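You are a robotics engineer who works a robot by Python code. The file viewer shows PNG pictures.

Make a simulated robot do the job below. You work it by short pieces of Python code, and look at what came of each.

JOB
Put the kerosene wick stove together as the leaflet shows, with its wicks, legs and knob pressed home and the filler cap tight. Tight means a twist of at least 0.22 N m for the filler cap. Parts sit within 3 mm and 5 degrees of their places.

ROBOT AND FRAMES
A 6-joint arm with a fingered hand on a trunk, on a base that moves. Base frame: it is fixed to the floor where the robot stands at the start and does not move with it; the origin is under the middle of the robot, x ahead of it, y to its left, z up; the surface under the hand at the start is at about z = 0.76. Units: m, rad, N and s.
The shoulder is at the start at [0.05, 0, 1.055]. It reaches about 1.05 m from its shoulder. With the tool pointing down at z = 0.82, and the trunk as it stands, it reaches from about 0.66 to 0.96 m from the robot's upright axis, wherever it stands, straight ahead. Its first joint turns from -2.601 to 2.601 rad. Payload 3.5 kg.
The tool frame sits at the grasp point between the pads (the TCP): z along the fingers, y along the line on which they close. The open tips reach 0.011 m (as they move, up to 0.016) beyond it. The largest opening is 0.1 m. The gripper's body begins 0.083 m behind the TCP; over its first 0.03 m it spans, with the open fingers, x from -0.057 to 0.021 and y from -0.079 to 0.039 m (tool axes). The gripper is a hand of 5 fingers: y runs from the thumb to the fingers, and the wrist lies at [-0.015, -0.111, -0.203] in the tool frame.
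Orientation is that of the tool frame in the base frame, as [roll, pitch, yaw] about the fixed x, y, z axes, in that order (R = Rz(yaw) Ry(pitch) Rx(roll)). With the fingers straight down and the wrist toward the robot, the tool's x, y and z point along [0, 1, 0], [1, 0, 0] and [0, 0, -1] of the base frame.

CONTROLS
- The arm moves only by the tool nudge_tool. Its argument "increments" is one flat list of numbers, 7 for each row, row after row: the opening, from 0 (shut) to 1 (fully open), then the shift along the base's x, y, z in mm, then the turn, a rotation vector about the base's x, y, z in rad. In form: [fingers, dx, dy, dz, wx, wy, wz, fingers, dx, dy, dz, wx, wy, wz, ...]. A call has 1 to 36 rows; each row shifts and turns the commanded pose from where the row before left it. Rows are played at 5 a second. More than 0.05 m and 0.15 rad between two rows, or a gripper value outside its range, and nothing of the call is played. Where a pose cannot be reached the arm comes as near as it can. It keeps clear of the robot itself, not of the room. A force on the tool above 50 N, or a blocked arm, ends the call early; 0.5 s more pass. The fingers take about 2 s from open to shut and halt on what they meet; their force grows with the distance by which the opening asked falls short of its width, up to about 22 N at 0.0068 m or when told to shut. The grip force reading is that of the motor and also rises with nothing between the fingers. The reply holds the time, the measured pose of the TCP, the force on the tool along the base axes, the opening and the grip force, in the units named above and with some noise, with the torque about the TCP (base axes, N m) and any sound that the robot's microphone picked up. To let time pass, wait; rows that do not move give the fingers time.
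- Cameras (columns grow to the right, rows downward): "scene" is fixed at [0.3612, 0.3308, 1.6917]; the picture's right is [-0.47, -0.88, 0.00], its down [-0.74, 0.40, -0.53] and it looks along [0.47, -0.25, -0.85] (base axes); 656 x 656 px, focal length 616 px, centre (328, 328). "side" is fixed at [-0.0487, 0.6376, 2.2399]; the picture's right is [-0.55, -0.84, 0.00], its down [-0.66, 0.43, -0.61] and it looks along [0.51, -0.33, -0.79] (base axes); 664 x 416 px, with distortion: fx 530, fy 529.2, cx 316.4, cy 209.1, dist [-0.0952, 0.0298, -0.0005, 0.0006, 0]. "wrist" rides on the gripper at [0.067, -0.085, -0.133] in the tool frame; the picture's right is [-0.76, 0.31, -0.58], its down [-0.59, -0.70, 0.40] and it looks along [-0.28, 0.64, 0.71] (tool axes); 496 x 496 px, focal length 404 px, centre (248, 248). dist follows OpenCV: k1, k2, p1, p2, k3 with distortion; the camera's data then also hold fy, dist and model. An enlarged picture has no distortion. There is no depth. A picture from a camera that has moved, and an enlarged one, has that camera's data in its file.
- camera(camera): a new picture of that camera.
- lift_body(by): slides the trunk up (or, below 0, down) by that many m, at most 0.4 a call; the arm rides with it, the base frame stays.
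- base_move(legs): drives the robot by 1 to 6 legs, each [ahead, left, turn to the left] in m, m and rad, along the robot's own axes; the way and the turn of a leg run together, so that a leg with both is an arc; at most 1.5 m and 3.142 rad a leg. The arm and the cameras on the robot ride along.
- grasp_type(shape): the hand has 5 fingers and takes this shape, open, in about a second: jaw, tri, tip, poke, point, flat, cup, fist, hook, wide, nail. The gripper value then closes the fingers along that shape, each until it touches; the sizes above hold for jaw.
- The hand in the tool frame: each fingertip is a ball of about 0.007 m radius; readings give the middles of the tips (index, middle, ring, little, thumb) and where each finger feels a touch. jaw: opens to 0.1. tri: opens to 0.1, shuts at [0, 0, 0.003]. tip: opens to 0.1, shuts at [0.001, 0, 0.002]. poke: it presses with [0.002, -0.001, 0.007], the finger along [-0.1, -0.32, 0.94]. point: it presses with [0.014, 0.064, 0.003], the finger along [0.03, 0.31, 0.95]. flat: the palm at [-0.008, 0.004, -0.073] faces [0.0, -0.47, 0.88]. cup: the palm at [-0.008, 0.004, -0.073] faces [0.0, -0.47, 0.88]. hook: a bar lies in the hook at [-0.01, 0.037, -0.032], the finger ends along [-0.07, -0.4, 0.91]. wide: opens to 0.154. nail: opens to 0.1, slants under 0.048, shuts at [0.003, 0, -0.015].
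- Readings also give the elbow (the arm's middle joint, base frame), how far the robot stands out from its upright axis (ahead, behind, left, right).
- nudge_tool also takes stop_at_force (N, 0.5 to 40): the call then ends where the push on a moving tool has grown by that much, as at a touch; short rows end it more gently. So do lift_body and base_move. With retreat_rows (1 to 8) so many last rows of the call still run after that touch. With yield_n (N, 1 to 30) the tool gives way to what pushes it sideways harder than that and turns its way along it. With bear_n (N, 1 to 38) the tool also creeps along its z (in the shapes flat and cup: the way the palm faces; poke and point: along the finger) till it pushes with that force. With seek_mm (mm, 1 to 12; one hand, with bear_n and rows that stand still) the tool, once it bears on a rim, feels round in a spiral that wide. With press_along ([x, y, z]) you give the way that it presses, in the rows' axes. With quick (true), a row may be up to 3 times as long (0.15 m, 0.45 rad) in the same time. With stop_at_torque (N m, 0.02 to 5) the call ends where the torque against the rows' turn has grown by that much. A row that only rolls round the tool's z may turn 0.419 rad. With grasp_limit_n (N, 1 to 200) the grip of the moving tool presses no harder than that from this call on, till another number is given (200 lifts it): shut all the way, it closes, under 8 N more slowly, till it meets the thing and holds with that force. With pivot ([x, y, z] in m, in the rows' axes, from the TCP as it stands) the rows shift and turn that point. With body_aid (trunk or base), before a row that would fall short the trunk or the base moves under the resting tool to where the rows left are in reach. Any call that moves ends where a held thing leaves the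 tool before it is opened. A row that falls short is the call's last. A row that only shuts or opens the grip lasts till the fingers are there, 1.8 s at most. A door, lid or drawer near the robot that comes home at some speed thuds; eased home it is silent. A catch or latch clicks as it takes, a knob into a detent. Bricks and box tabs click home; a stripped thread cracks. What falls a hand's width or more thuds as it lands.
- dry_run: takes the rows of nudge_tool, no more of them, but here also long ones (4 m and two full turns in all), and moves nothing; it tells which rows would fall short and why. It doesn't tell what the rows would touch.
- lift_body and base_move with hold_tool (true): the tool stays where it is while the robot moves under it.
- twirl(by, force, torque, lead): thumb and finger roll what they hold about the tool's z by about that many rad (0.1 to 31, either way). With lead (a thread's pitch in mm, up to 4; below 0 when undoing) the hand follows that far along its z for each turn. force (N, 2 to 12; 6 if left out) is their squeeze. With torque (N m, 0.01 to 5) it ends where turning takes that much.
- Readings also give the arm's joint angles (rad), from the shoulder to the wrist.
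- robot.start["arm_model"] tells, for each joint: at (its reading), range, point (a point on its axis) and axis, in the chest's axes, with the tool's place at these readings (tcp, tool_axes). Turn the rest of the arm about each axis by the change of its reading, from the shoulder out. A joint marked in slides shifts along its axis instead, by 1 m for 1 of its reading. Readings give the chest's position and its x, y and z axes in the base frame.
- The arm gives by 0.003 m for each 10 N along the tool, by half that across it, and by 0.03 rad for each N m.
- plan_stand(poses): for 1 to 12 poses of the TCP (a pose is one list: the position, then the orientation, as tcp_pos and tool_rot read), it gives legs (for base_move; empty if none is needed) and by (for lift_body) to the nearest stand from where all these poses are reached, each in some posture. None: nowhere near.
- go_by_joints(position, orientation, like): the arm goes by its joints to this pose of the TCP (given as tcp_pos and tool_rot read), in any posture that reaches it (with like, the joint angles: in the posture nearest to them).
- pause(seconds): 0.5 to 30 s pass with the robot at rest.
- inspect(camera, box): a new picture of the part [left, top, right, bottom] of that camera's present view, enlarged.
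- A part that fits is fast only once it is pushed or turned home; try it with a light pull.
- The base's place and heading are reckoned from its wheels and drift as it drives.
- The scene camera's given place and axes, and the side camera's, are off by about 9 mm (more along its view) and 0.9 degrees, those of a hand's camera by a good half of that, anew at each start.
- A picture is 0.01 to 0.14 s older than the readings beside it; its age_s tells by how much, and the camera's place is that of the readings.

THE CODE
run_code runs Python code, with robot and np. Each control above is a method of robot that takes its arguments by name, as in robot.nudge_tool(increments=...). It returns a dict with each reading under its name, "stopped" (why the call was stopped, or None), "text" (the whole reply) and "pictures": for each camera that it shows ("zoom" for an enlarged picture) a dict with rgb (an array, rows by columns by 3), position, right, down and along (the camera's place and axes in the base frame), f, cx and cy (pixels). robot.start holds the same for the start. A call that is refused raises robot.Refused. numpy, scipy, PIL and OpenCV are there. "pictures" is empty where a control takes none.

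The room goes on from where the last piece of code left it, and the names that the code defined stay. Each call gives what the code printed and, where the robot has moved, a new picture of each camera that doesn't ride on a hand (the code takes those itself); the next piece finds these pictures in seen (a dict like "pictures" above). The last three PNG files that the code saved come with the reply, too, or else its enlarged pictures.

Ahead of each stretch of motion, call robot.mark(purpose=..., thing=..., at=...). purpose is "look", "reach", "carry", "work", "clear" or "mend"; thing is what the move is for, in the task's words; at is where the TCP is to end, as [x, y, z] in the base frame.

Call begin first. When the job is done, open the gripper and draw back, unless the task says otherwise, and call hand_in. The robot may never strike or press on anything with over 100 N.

Request:
begin()

```text
The code runs in /workdir/runs/start0.
clock: 0.0
tcp_pos: [0.7005, -0.2486, 1.0766]
tool_rot: [-3.141, 0.0, 1.571]
ft_force: [-1.1, 0.5, -0.4]
wrist_torque: [0.01, 0.01, -0.01]
finger_gap: 0.1
grasp_force: 0.1
shape: jaw
fingertips: [[0.006, 0.0554, -0.0005], [-0.011, 0.0572, 0.0039], [-0.0285, 0.0564, 0.0007], [-0.0429, 0.0535, -0.0211], [-0.0001, -0.0581, 0.0033]]
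joint angles: [0.456, 1.93, 0.0, 0.161, 0.276, -1.344, -0.436]
elbow: [0.5072, -0.2217, 1.2462]
trunk travel left (down, up): [-0.55, 0.16]
robot x, y, heading: [-0.0021, -0.0012, 0.002]
stands out: [0.772, 0.31, 0.31, 0.313]
chest position: [0.0001, 0.0001, 1.0536]
chest axes: [[1.0, 0.0, -0.0007], [0.0, 1.0, 0.0], [0.0007, 0.0, 1.0]]
at 0 s; pictures: scene, side
```

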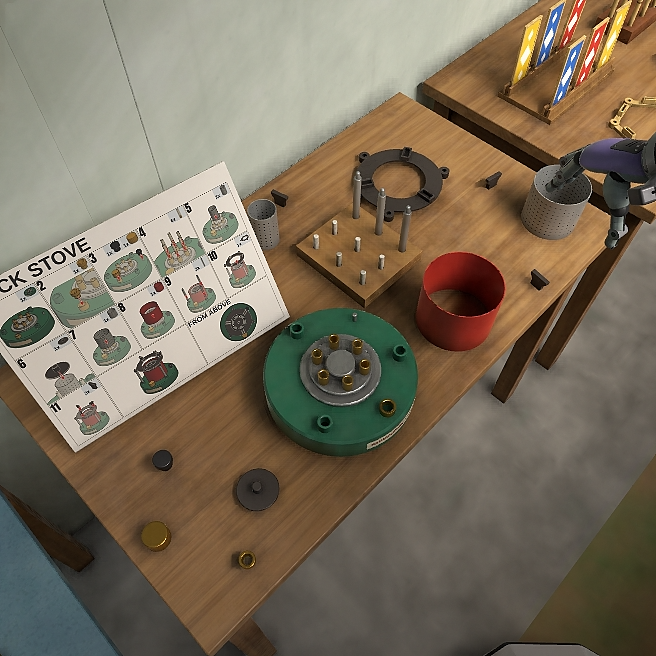

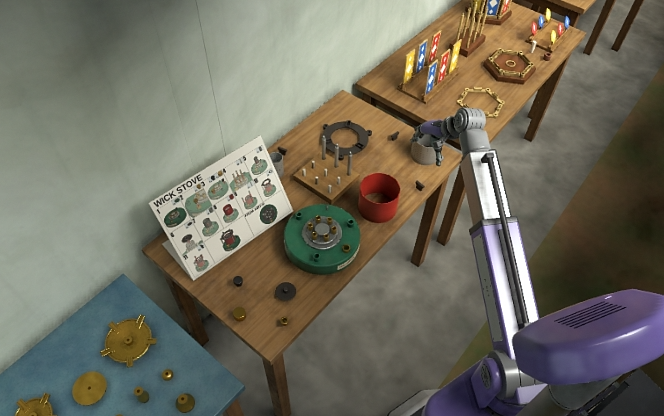

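```python
from PIL import Image
import cv2, json
print(robot.start.keys())
print(robot.start['arm_model'])
def save(p,name,scale=1):
    im=Image.fromarray(np.asarray(p['rgb']).astype(np.uint8))
    if scale!=1: im=im.resize((int(im.width*scale),int(im.height*scale)),Image.LANCZOS)
    im.save(name)
def insp(cam,box,name,scale=1):
    r=robot.inspect(camera=cam,box=box)
    p=r['pictures']['zoom']; save(p,name,scale); return p
p=insp('scene',[0,150,300,450],'a.png')
print({k:v for k,v in p.items() if k!='rgb'},p['rgb'].shape)
p=insp('scene',[0,255,115,370],'b.png')
p=insp('scene',[85,215,200,330],'c.png')
```

```text
dict_keys(['stopped', 'text', 'clock', 'tcp_pos', 'tool_rot', 'ft_force', 'wrist_torque', 'finger_gap', 'grasp_force', 'shape', 'fingertips', 'joint angles', 'elbow', 'trunk travel left (down, up)', 'robot x, y, heading', 'stands out', 'chest position', 'chest axes', 'pictures', 'arm_model'])
{'at': [0.45553, 1.93103, 0.0, 0.16109, 0.27506, -1.3446, -0.43598], 'range': [[-2.56563, 2.56563], [0.66323, 2.40855], [0.0, 0.0], [0.0, 0.33161], [-2.86234, 2.86234], [-2.00713, 2.00713], [-3.00197, 3.00197]], 'point': [[0.0493, 0.0, -0.1296], [0.0492, 0.0, 0.0004], [0.3517, -0.1482, 0.1275], [0.5038, -0.2228, 0.1914], [0.5038, -0.2228, 0.1914], [0.5878, -0.264, 0.2267], [0.627, -0.264, 0.1749]], 'axis': [[0.0007, 0.0, -1.0], [-0.4399, -0.8981, -0.0004], [0.0, 0.0, 0.0], [0.8401, -0.4117, 0.3531], [0.8401, -0.4117, 0.3531], [-0.3372, -0.9064, -0.2544], [0.6024, 0.0, -0.7982]], 'slides': [False, False, False, True, False, False, False], 'tcp': [0.6992, -0.249, 0.0239], 'tool_axes': [[0.0001, 1.0, 0.0], [1.0, -0.0001, 0.0007], [0.0007, 0.0, -1.0]]}
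{'position': array([0.3612, 0.3308, 1.6917]), 'right': array([-0.4739, -0.8806,  0.    ]), 'down': array([-0.7448,  0.4008, -0.5335]), 'along': array([ 0.4698, -0.2528, -0.8458]), 'f': 1347.4, 'cx': 717.2, 'cy': 389.2, 'age_s': 0.114} (656, 656, 3)
at 0 s; pictures: a.png, b.png, c.png
```

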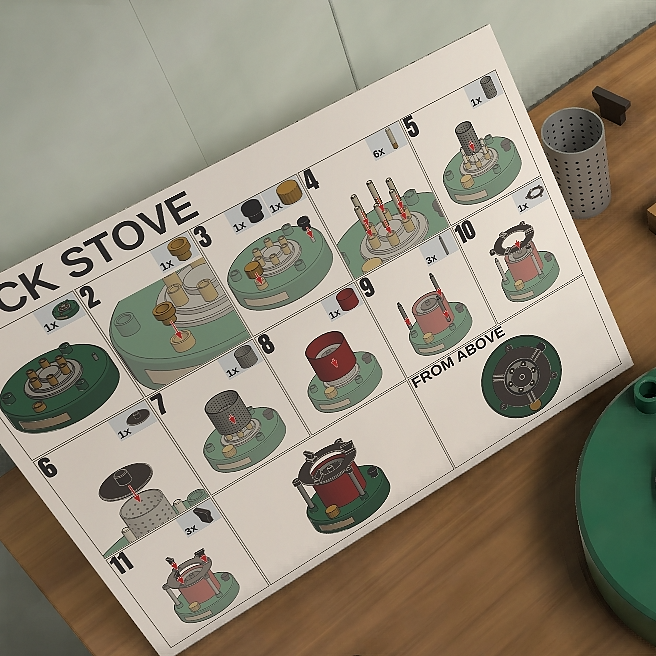

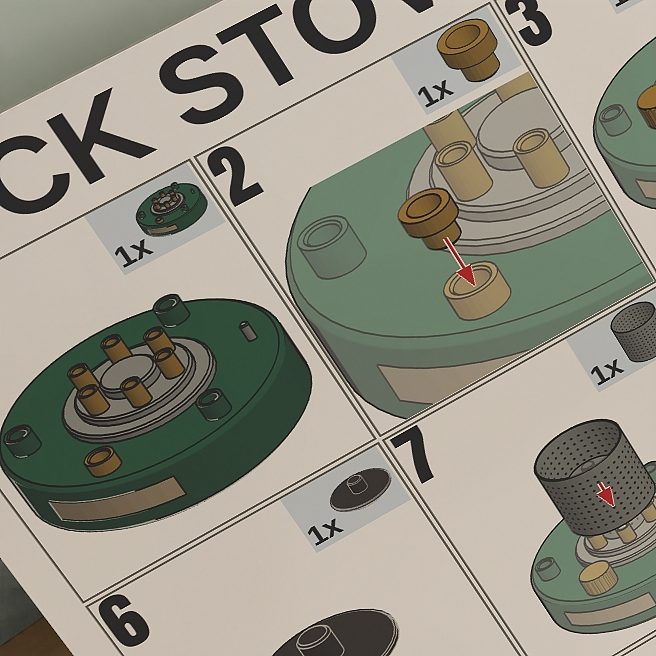

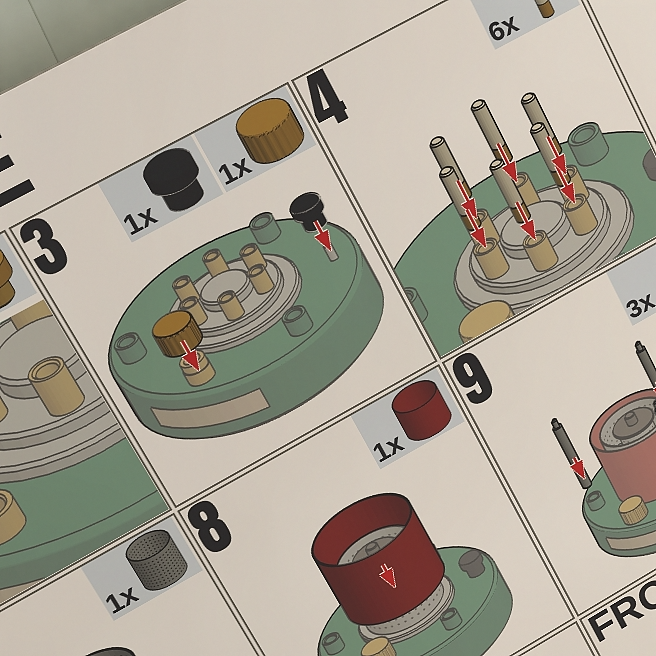

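```python
p=insp('scene',[150,175,260,285],'a.png',1.5)
p=insp('scene',[10,340,120,450],'b.png',1.5)
p=insp('scene',[170,240,280,350],'c.png',1.5)
```

```text
at 0 s; pictures: a.png, b.png, c.png
```

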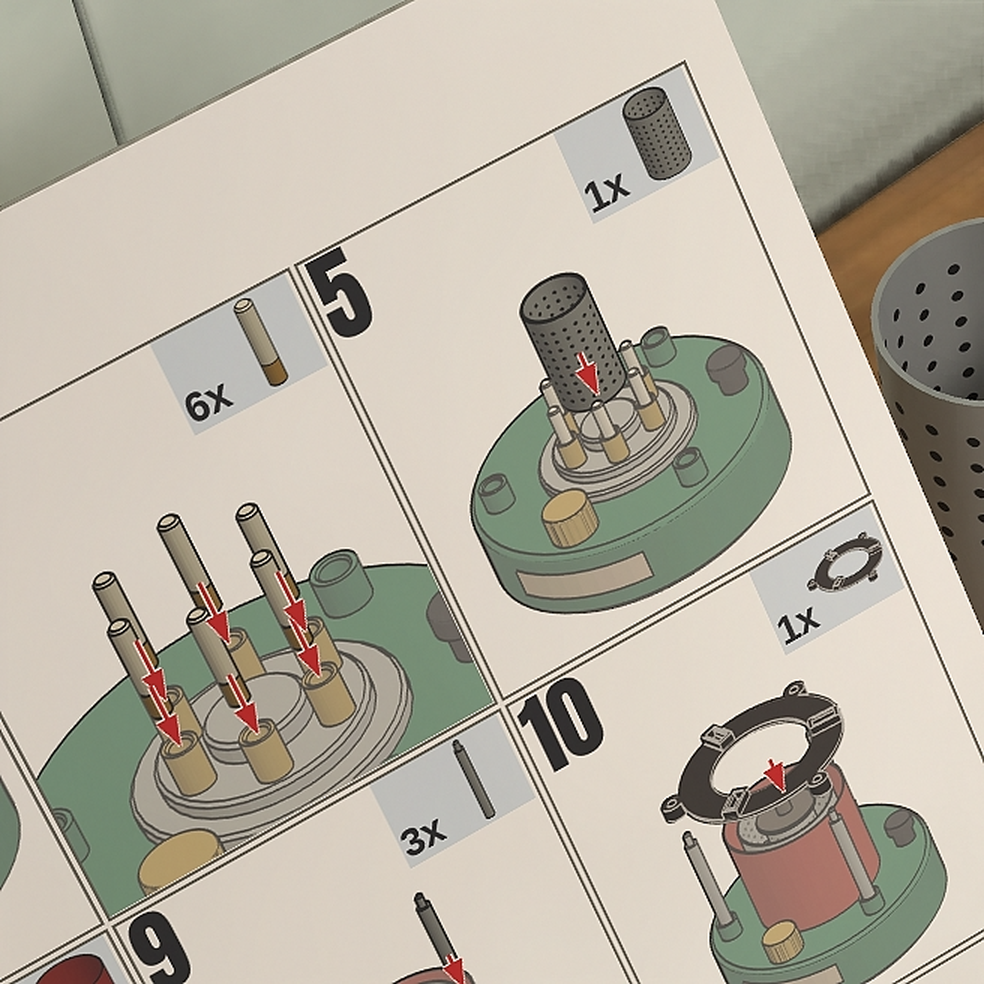

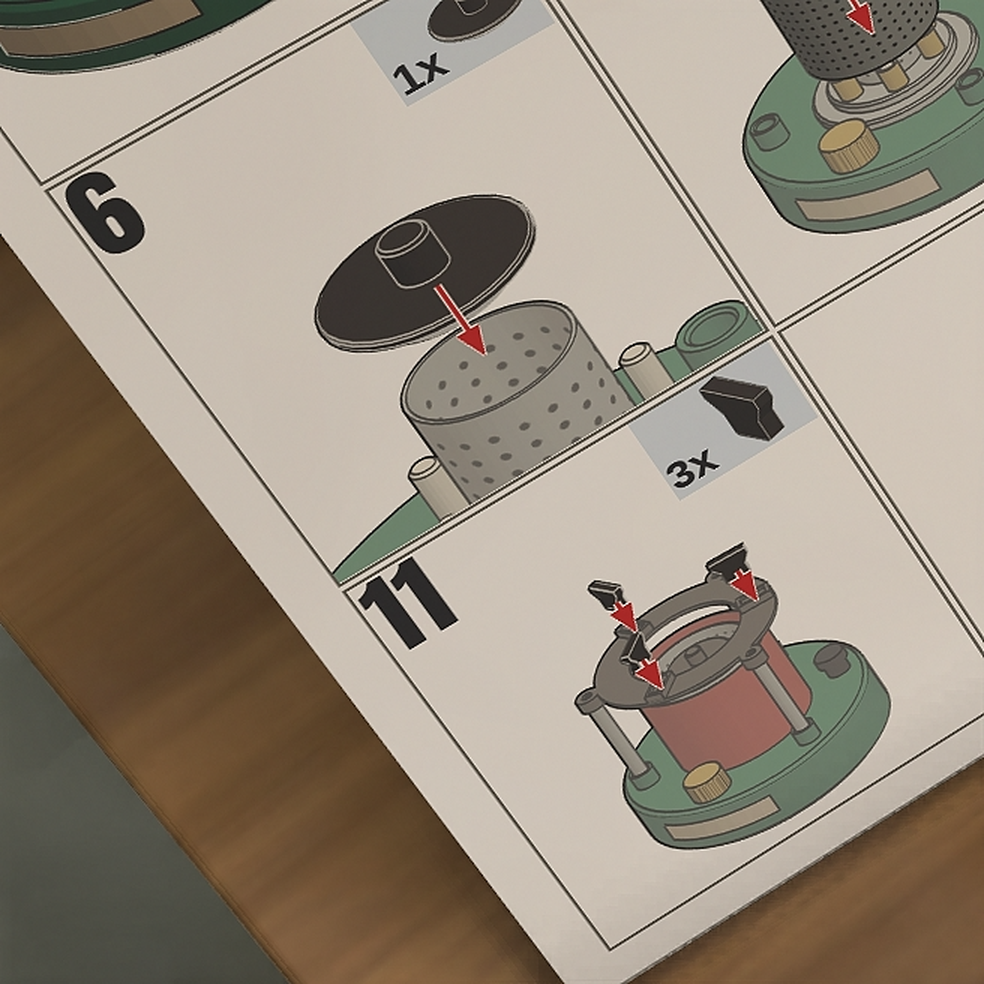

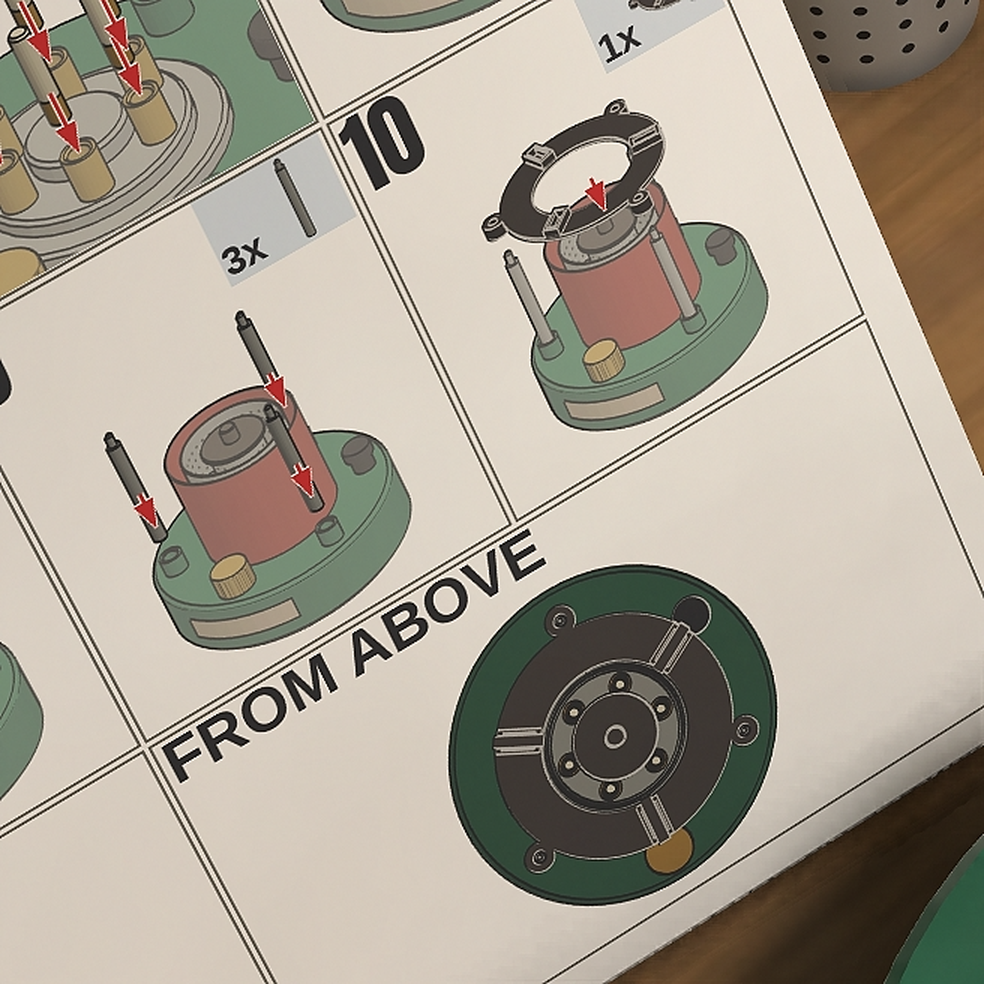

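```python
p=insp('scene',[85,300,195,410],'a.png',1.5)
p=insp('scene',[255,295,425,465],'b.png',1.5)
p=insp('scene',[125,435,285,595],'c.png',1.5)
```

```text
at 0 s; pictures: a.png, b.png, c.png
```

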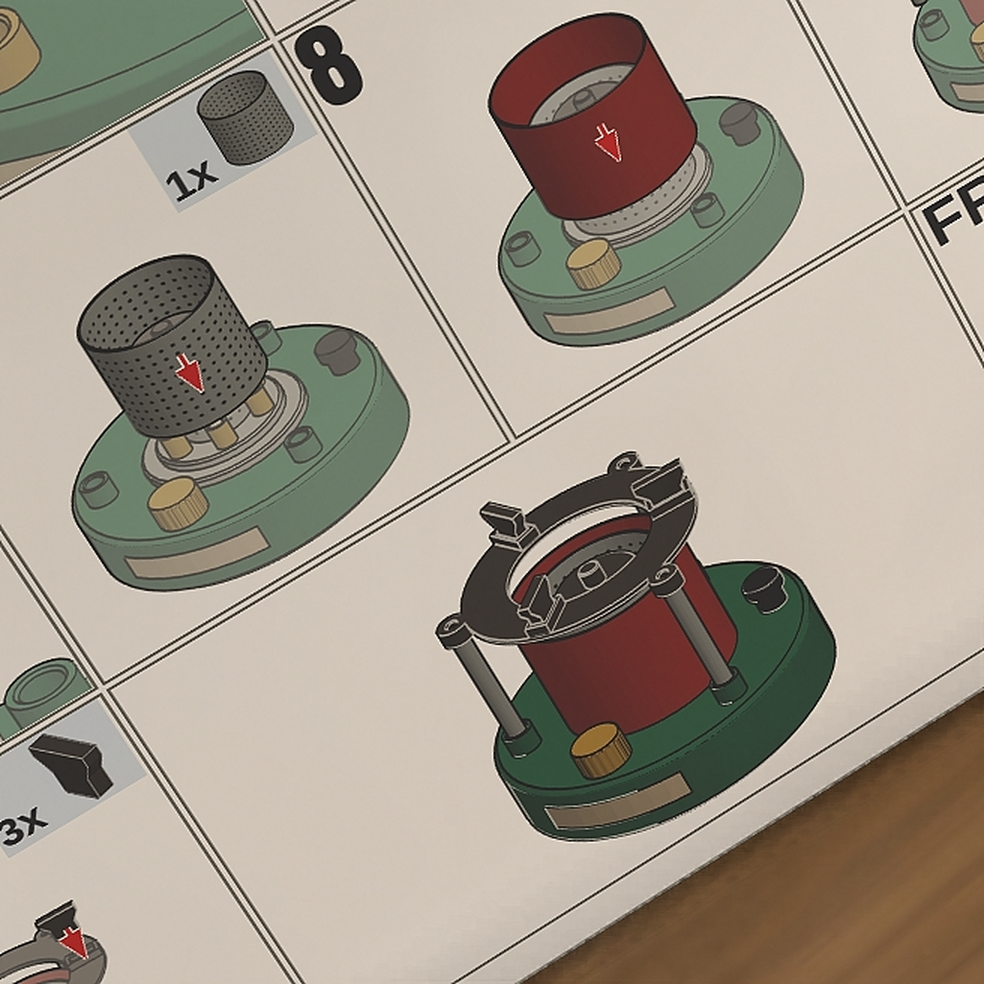

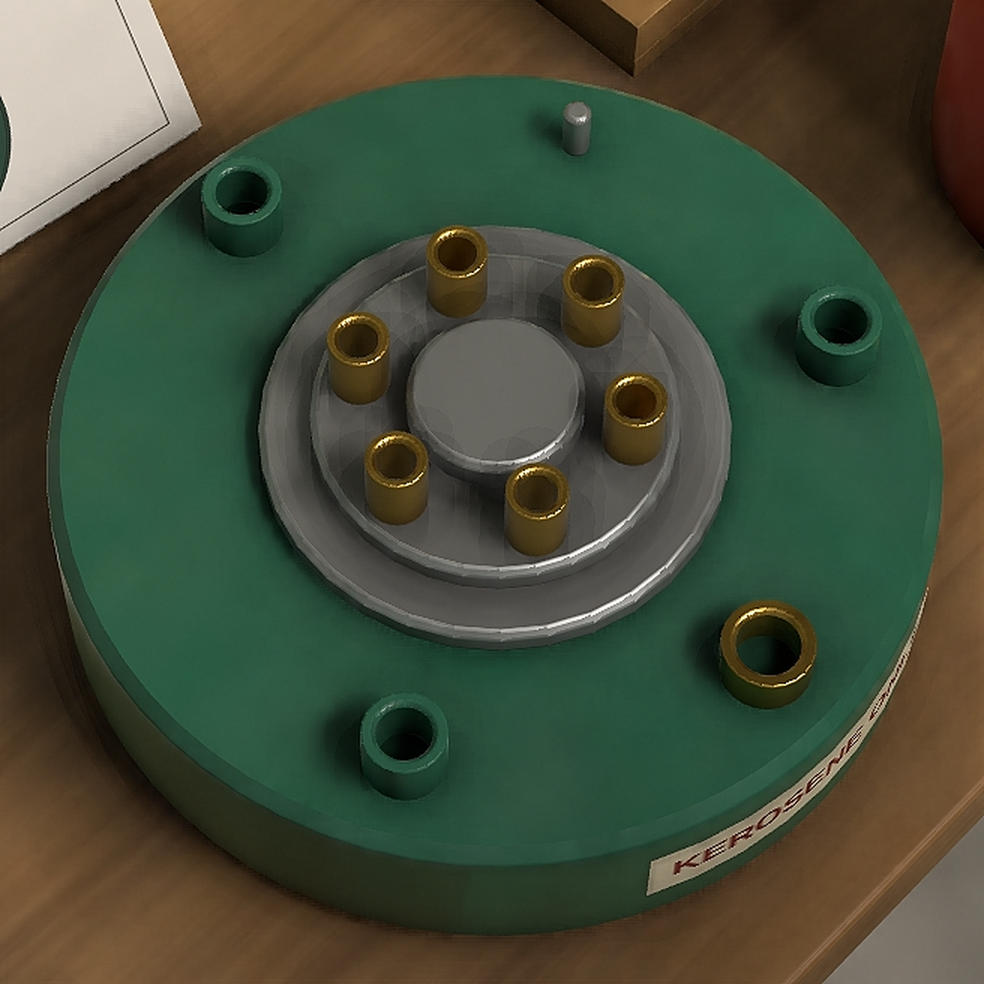

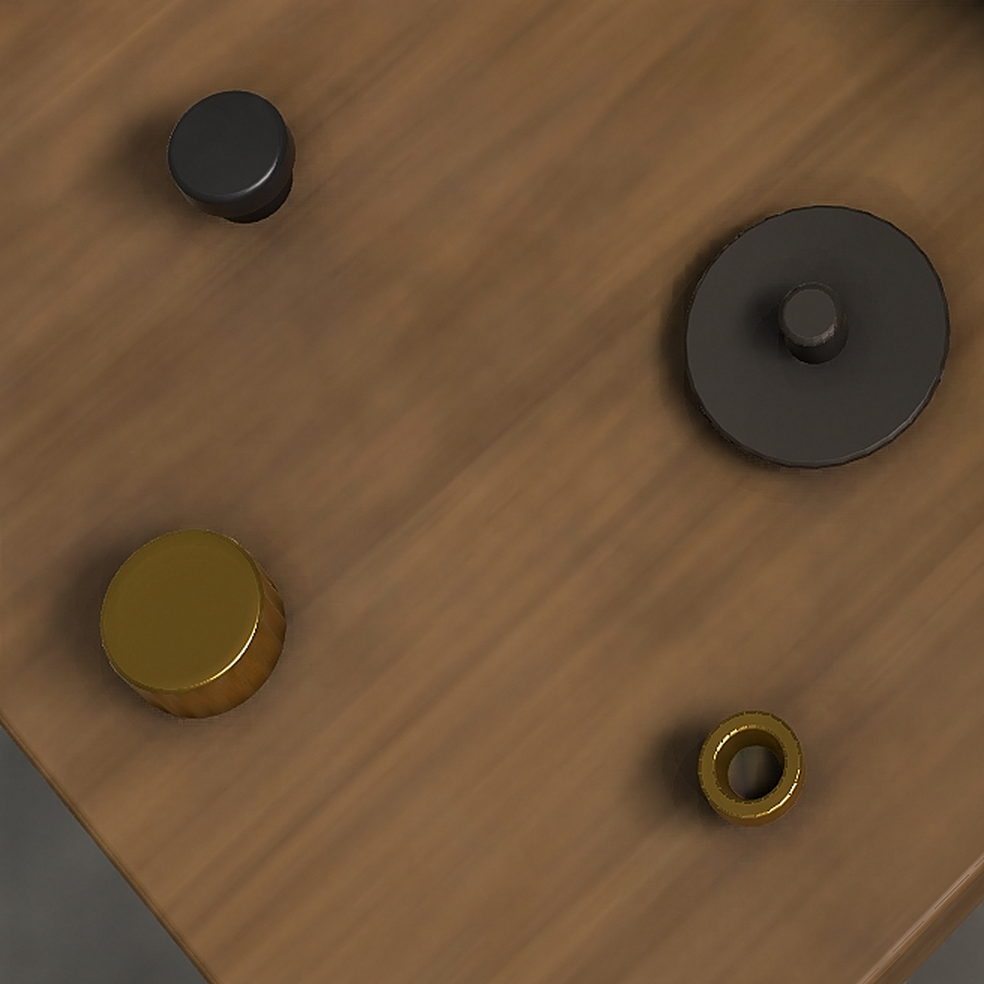

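```python
p=insp('scene',[285,160,435,310],'a.png',1.5)
p=insp('scene',[340,130,460,250],'b.png',1.5)
p=insp('scene',[405,150,605,350],'c.png',1.5)
```

```text
at 0 s; pictures: a.png, b.png, c.png
```

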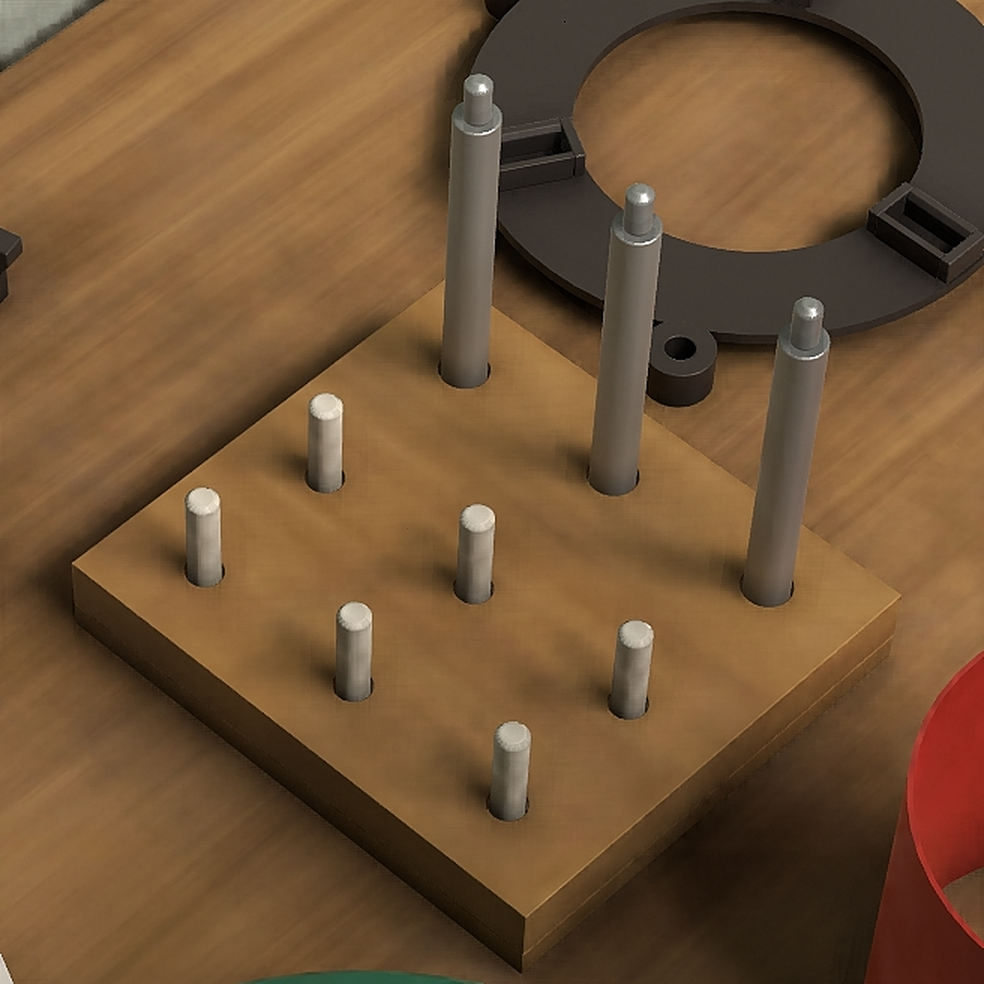

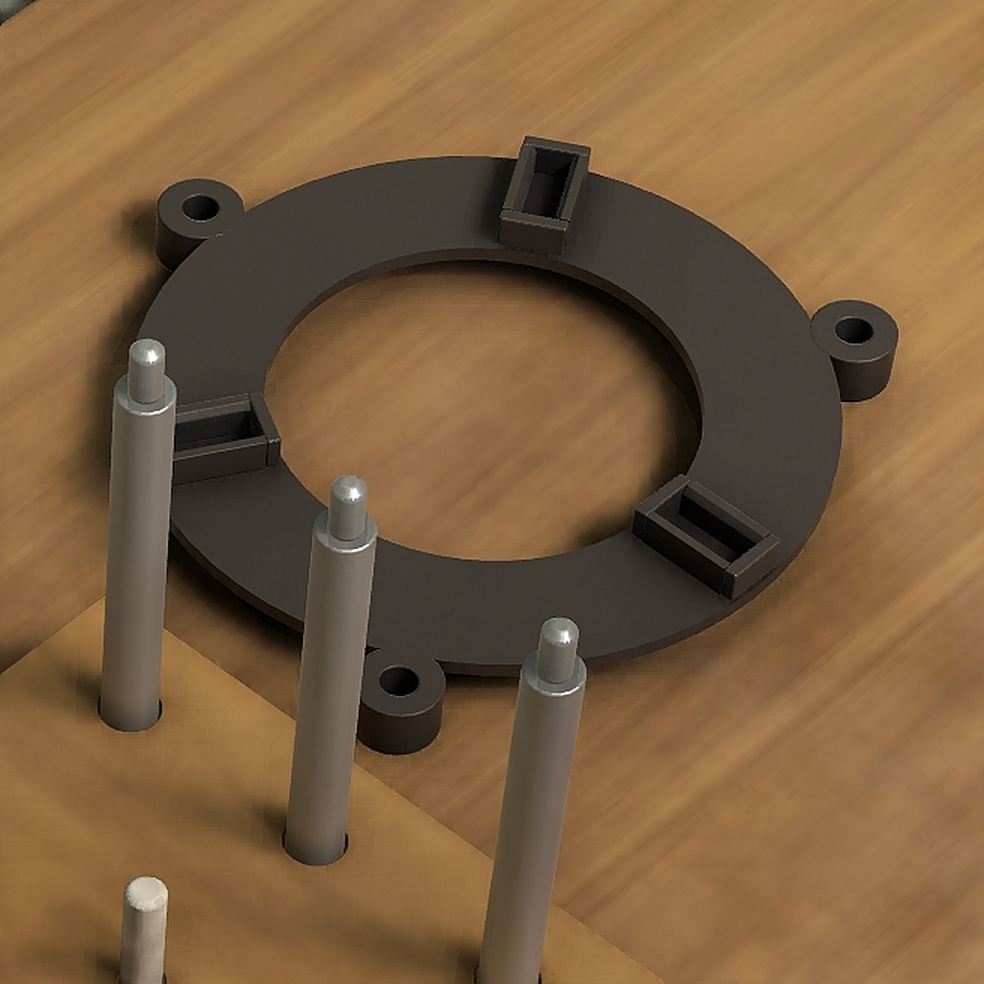

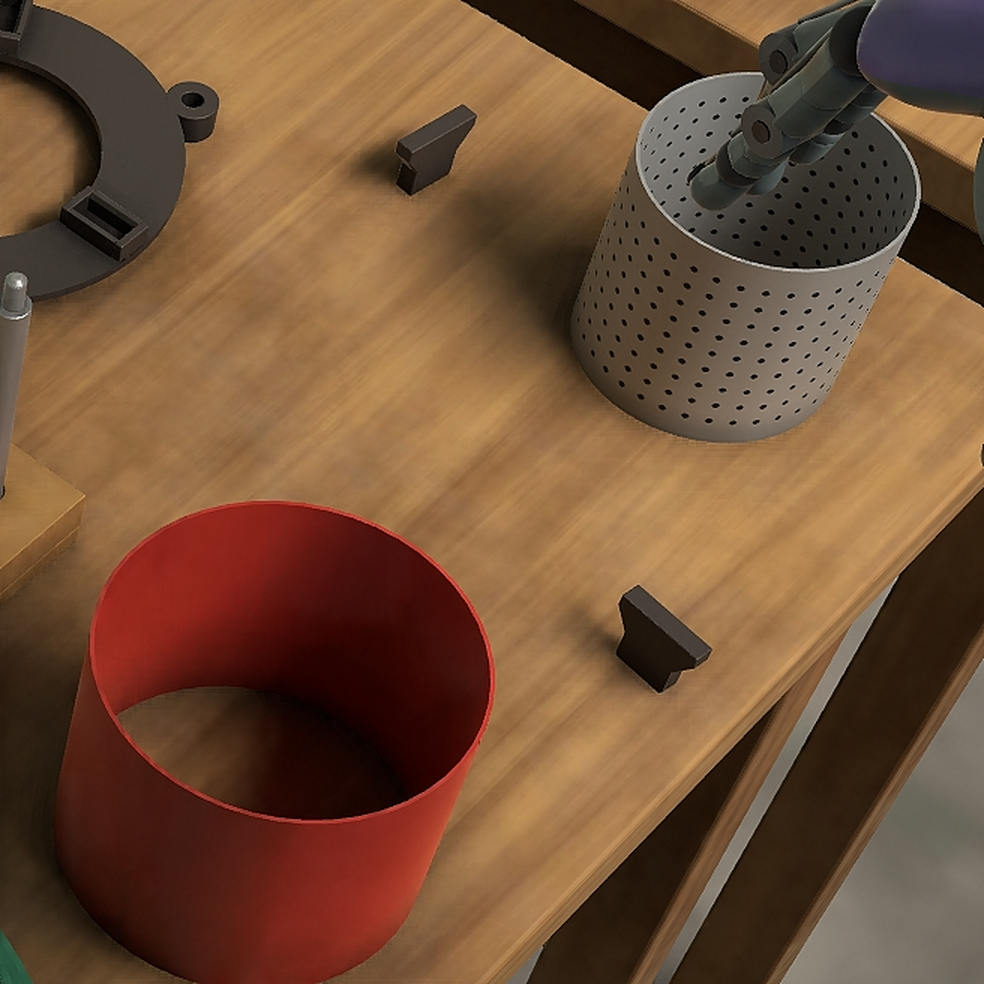

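```python
p=insp('scene',[225,165,335,275],'a.png',1.5)
p=insp('side',[270,180,380,290],'b.png',1.5)
print({k:v for k,v in p.items() if k!='rgb'},p['rgb'].shape)
p=insp('side',[215,255,315,345],'c.png',1.5)
print({k:v for k,v in p.items() if k!='rgb'},p['rgb'].shape)
print({k:v for k,v in robot.start['pictures']['side'].items() if k!='rgb'})
print({k:v for k,v in robot.start['pictures']['scene'].items() if k!='rgb'})
```

```text
{'position': array([-0.0487,  0.6376,  2.2399]), 'right': array([-0.5459, -0.8379,  0.    ]), 'down': array([-0.6647,  0.433 , -0.6089]), 'along': array([ 0.5102, -0.3324, -0.7933]), 'f': 1989.8, 'cx': 299.4, 'cy': 109.6, 'age_s': 0.098} (415, 664, 3)
{'position': array([-0.0487,  0.6376,  2.2399]), 'right': array([-0.5459, -0.8379,  0.    ]), 'down': array([-0.6647,  0.433 , -0.6089]), 'along': array([ 0.5102, -0.3324, -0.7933]), 'f': 2402.3, 'cx': 567.4, 'cy': -208.6, 'age_s': 0.098} (415, 664, 3)
{'position': array([-0.0487,  0.6376,  2.2399]), 'right': array([-0.5459, -0.8379,  0.    ]), 'down': array([-0.6647,  0.433 , -0.6089]), 'along': array([ 0.5102, -0.3324, -0.7933]), 'f': 530.0, 'cx': 316.4, 'cy': 209.1, 'fy': 529.2, 'dist': array([-0.0952,  0.0298, -0.0005,  0.0006,  0.    ]), 'model': 'radial', 'age_s': 0.098}
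{'position': array([0.3612, 0.3308, 1.6917]), 'right': array([-0.4739, -0.8806,  0.    ]), 'down': array([-0.7448,  0.4008, -0.5335]), 'along': array([ 0.4698, -0.2528, -0.8458]), 'f': 616.2, 'cx': 328.0, 'cy': 328.0, 'age_s': 0.114}
at 0 s; pictures: a.png, b.png, c.png
```

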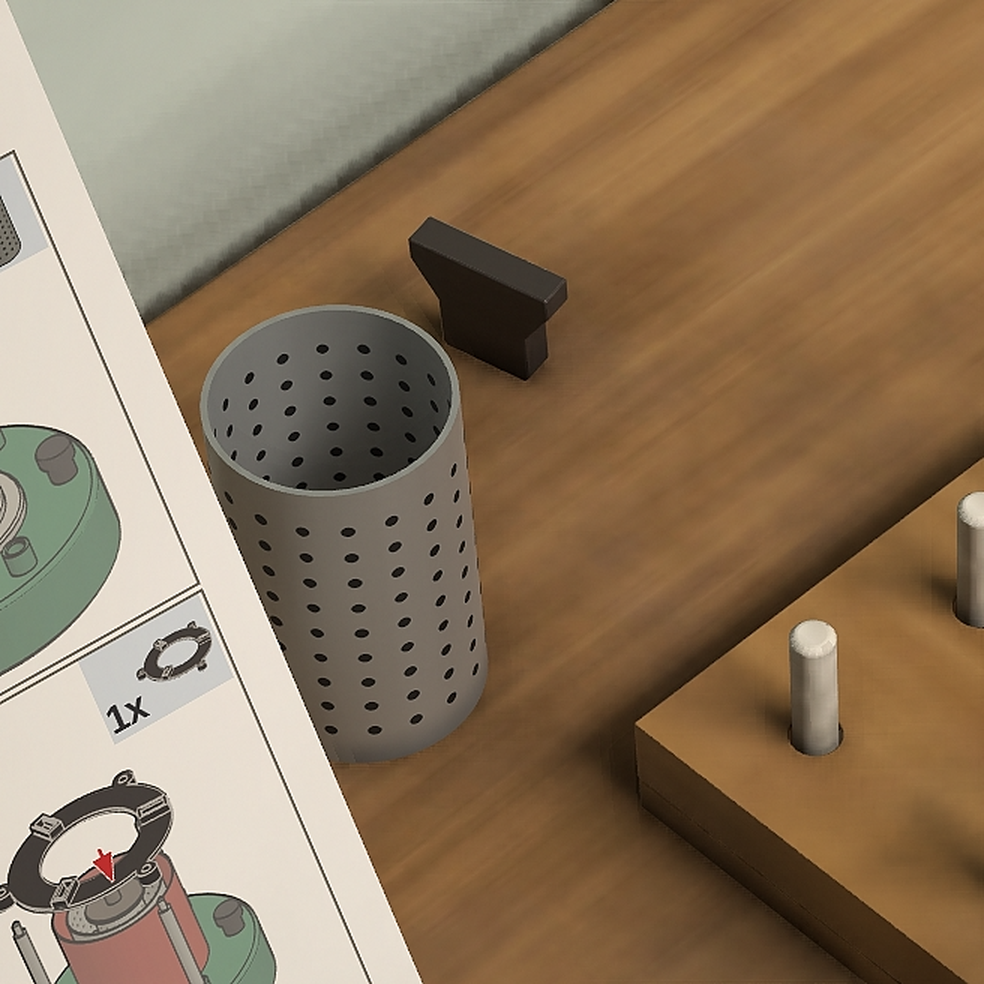

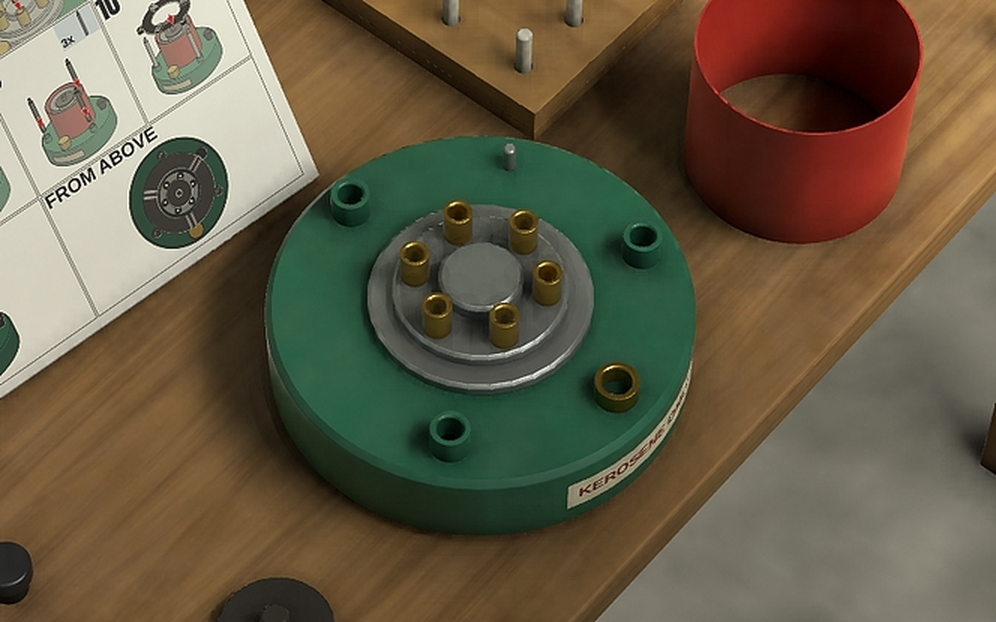

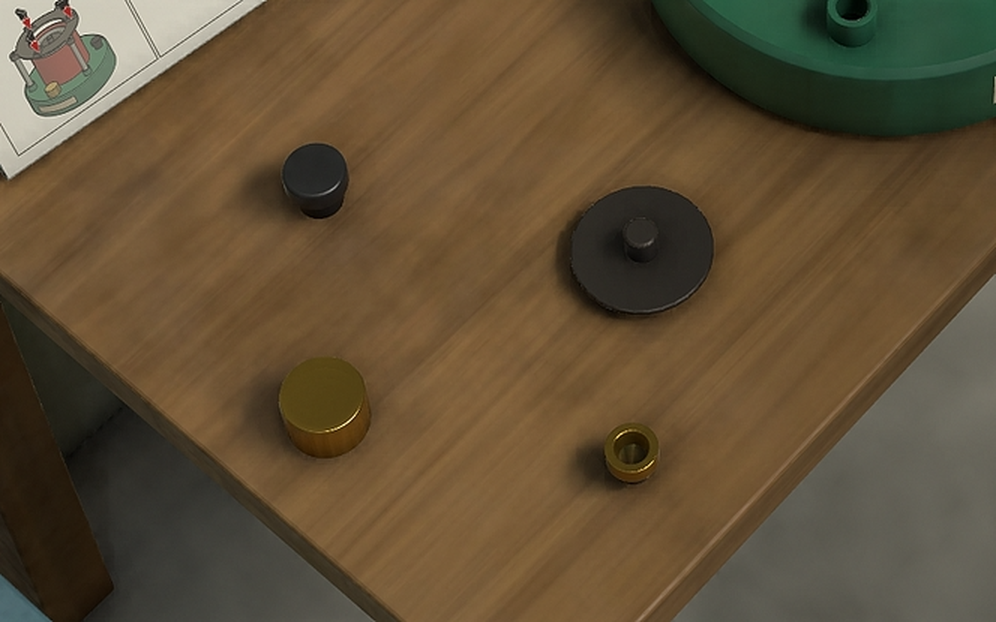

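```python
def cam(p): return {k:(np.array(v,float) if k in('position','right','down','along') else v) for k,v in p.items() if k!='rgb'}
SC=cam(robot.start['pictures']['scene'])
def ray(c,u,v):
    d=c['along']+c['right']*(u-c['cx'])/c['f']+c['down']*(v-c['cy'])/c['f']
    return np.array(c['position'],float),d/np.linalg.norm(d)
def onz(c,u,v,z):
    o,d=ray(c,u,v); return o+d*(z-o[2])/d[2]
def proj(c,P):
    d=np.asarray(P,float)-c['position']
    zz=d@c['along']
    return np.stack([c['cx']+c['f']*(d@c['right'])/zz, c['cy']+c['f']*(d@c['down'])/zz],-1)
def tri(rs):
    A=np.zeros((3,3));b=np.zeros(3)
    for o,d in rs:
        M=np.eye(3)-np.outer(d,d);A+=M;b+=M@o
    P=np.linalg.solve(A,b)
    return P,[np.linalg.norm(np.cross(P-o,d)) for o,d in rs]
def zb(box,u,v,n=984):
    s=(box[2]-box[0])/n
    return box[0]+u*s, box[1]+v*s
np.set_printoptions(precision=4,suppress=True,linewidth=150)
B=[255,295,425,465]
for n,u,v,z in [('tankc',495,468,.81),('boss',496,390,.83),('filler',768,644,.825),('sockA',404,732,.825),('sockB',840,320,.825),('sockC',242,190,.825),('pin',577,112,.825)]:
    print(n,onz(SC,*zb(B,u,v),z))
B=[125,435,285,595]
for n,u,v,z in [('knob',228,148,.785),('cap',180,610,.785),('insert',751,765,.78),('disc',817,337,.77)]:
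    print(n,onz(SC,*zb(B,u,v),z))
B=[285,160,435,310]
for n,u,v,z in [('w',326,478,.78),('w',205,572,.78),('w',475,588,.78),('w',354,686,.78),('w',630,704,.78),('w',508,805,.78),('l',466,372,.78),('l',614,478,.78),('l',768,588,.78)]:
    print(n,onz(SC,*zb(B,u,v),z))
for n,u,v,z in [('red',461,280,.85),('outer',563,184,.85),('inner',262,209,.85),('ring',399,180,.77),('s1',281,197,.78),('s2',493,179,.78),('s3',540,279,.78),('leafTR',224,162,.95),('leafBR',289,317,.76),('leafBL',75,451,.76),('tabFL',209,655,.76),('tabBR',400,93,.76)]:
    print(n,onz(SC,u,v,z))
r=robot.camera(camera='wrist'); p=r['pictures']['wrist']; save(p,'a.png',2); print(cam(p))
```

```text
tankc [0.761  0.0927 0.81  ]
boss [0.7731 0.0862 0.83  ]
filler [0.6736 0.0583 0.825 ]
sockA [0.6972 0.1555 0.825 ]
sockB [ 0.7493 -0.0112  0.825 ]
sockC [0.8675 0.1173 0.825 ]
pin [0.8452 0.0192 0.825 ]
knob [0.7761 0.3966 0.785 ]
cap [0.6747 0.4455 0.785 ]
insert [0.5811 0.3424 0.78  ]
disc [0.668  0.2866 0.77  ]
w [ 1.0534 -0.0564  0.78  ]
w [ 1.0387 -0.0083  0.78  ]
w [ 0.9963 -0.0745  0.78  ]
w [ 0.9814 -0.0262  0.78  ]
w [ 0.9386 -0.0922  0.78  ]
w [ 0.9242 -0.0439  0.78  ]
l [ 1.0701 -0.1135  0.78  ]
l [ 1.0131 -0.1313  0.78  ]
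l [ 0.956  -0.1493  0.78  ]
red [ 0.8066 -0.1654  0.85  ]
outer [ 0.9018 -0.4656  0.85  ]
inner [1.1141 0.0635 0.85  ]
ring [ 1.1242 -0.2478  0.77  ]
s1 [ 1.1881 -0.0064  0.78  ]
s2 [ 1.0264 -0.4139  0.78  ]
s3 [ 0.7765 -0.3361  0.78  ]
leafTR [1.154  0.1067 0.95  ]
leafBR [0.9328 0.1033 0.76  ]
leafBL [0.8658 0.5155 0.76  ]
tabFL [0.4983 0.4381 0.76  ]
tabBR [ 1.3743 -0.4068  0.76  ]
{'position': array([ 0.6151, -0.183 ,  1.2103]), 'right': array([ 0.3077, -0.7575,  0.5759]), 'down': array([-0.7035, -0.5887, -0.3983]), 'along': array([ 0.6406, -0.2825, -0.7139]), 'f': 404.4, 'cx': 248.0, 'cy': 248.0, 'age_s': 0.094}
at 0 s; pictures: a.png
```

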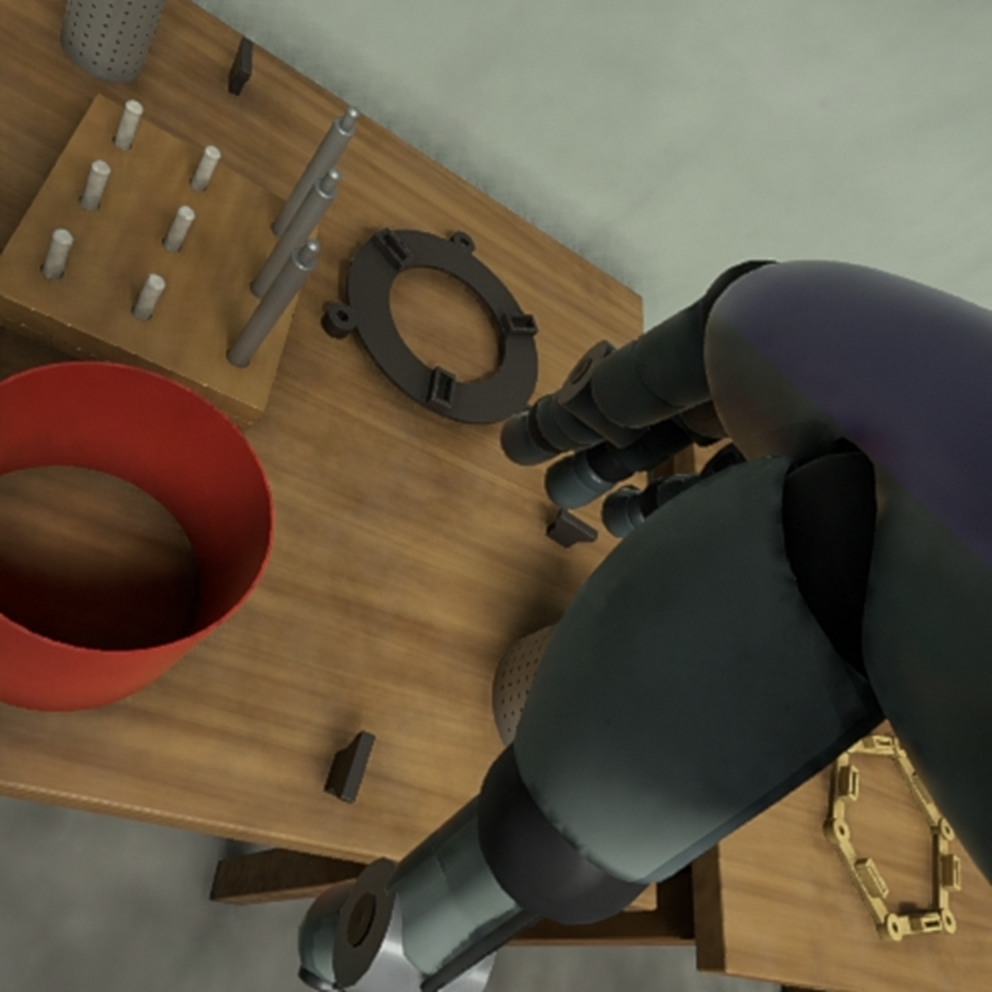

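```python
import pickle
from scipy.spatial.transform import Rotation as Rot
from scipy.optimize import least_squares
from scipy import ndimage as ndi
R0=np.array([[0,1,0],[1,0,0],[0,0,-1.]])
def Rz(a): return Rot.from_rotvec([0,0,a]).as_matrix()
def RT(deg): return Rz(np.radians(deg))@R0
S={'r':robot.start,'open':1.0}
def upd(r):
    S['r']=r; return r
def pose(r=None):
    r=r or S['r']; return np.array(r['tcp_pos'],float),Rot.from_euler('xyz',r['tool_rot']).as_matrix()
def yawof(R):
    M=R@R0.T; return np.degrees(np.arctan2(M[1,0],M[0,0]))
def shot(camn,box=None):
    r=robot.camera(camera=camn) if box is None else robot.inspect(camera=camn,box=[int(round(b)) for b in box])
    p=r['pictures'][camn if box is None else 'zoom']
    c=cam(p); c['rgb']=np.asarray(p['rgb']).astype(np.uint8); c['name']=camn
    c['r']={k:v for k,v in r.items() if k not in('pictures',)}
    return c
Z0={}
for n,b in dict(tank=[255,295,425,465],burner=[286,315,396,425],filler=[330,330,440,440],left=[125,435,285,595],ins=[190,470,300,580],kc=[105,445,215,555],board=[285,160,435,310],ring=[340,130,460,250],red=[405,240,520,355],outer=[495,140,605,250],inner=[225,165,335,275],s3=[485,225,595,335],s2=[440,125,550,235]).items():
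    Z0[n]=shot('scene',b)
print(Z0['tank']['r'].keys()); print(Z0['tank']['r']['text'])
r=robot.camera(camera='wrist');print(r['text'])
W0=shot('wrist'); W0z=[shot('wrist',b) for b in ([0,0,200,200],[130,80,290,240],[0,160,210,370])]
P,R=pose(); print(P,R)
print(R.T@(W0['position']-P), R.T@W0['right'],R.T@W0['down'],R.T@W0['along'])
for i,c in enumerate(W0z): save(c,'abc'[i]+'.png',2)
```

```text
dict_keys(['stopped', 'text', '3.86 times; it has an f, cx and cy of its own'])
3.86 times; it has an f, cx and cy of its own
taken
[ 0.7005 -0.2486  1.0766] [[-0.0002  1.     -0.0006]
 [ 1.      0.0002 -0.    ]
 [ 0.     -0.0006 -1.    ]]
[ 0.0656 -0.0855 -0.1336] [-0.7576  0.3072 -0.5761] [-0.5886 -0.7034  0.3987] [-0.2826  0.641   0.7135]
at 0 s; pictures: a.png, b.png, c.png
```

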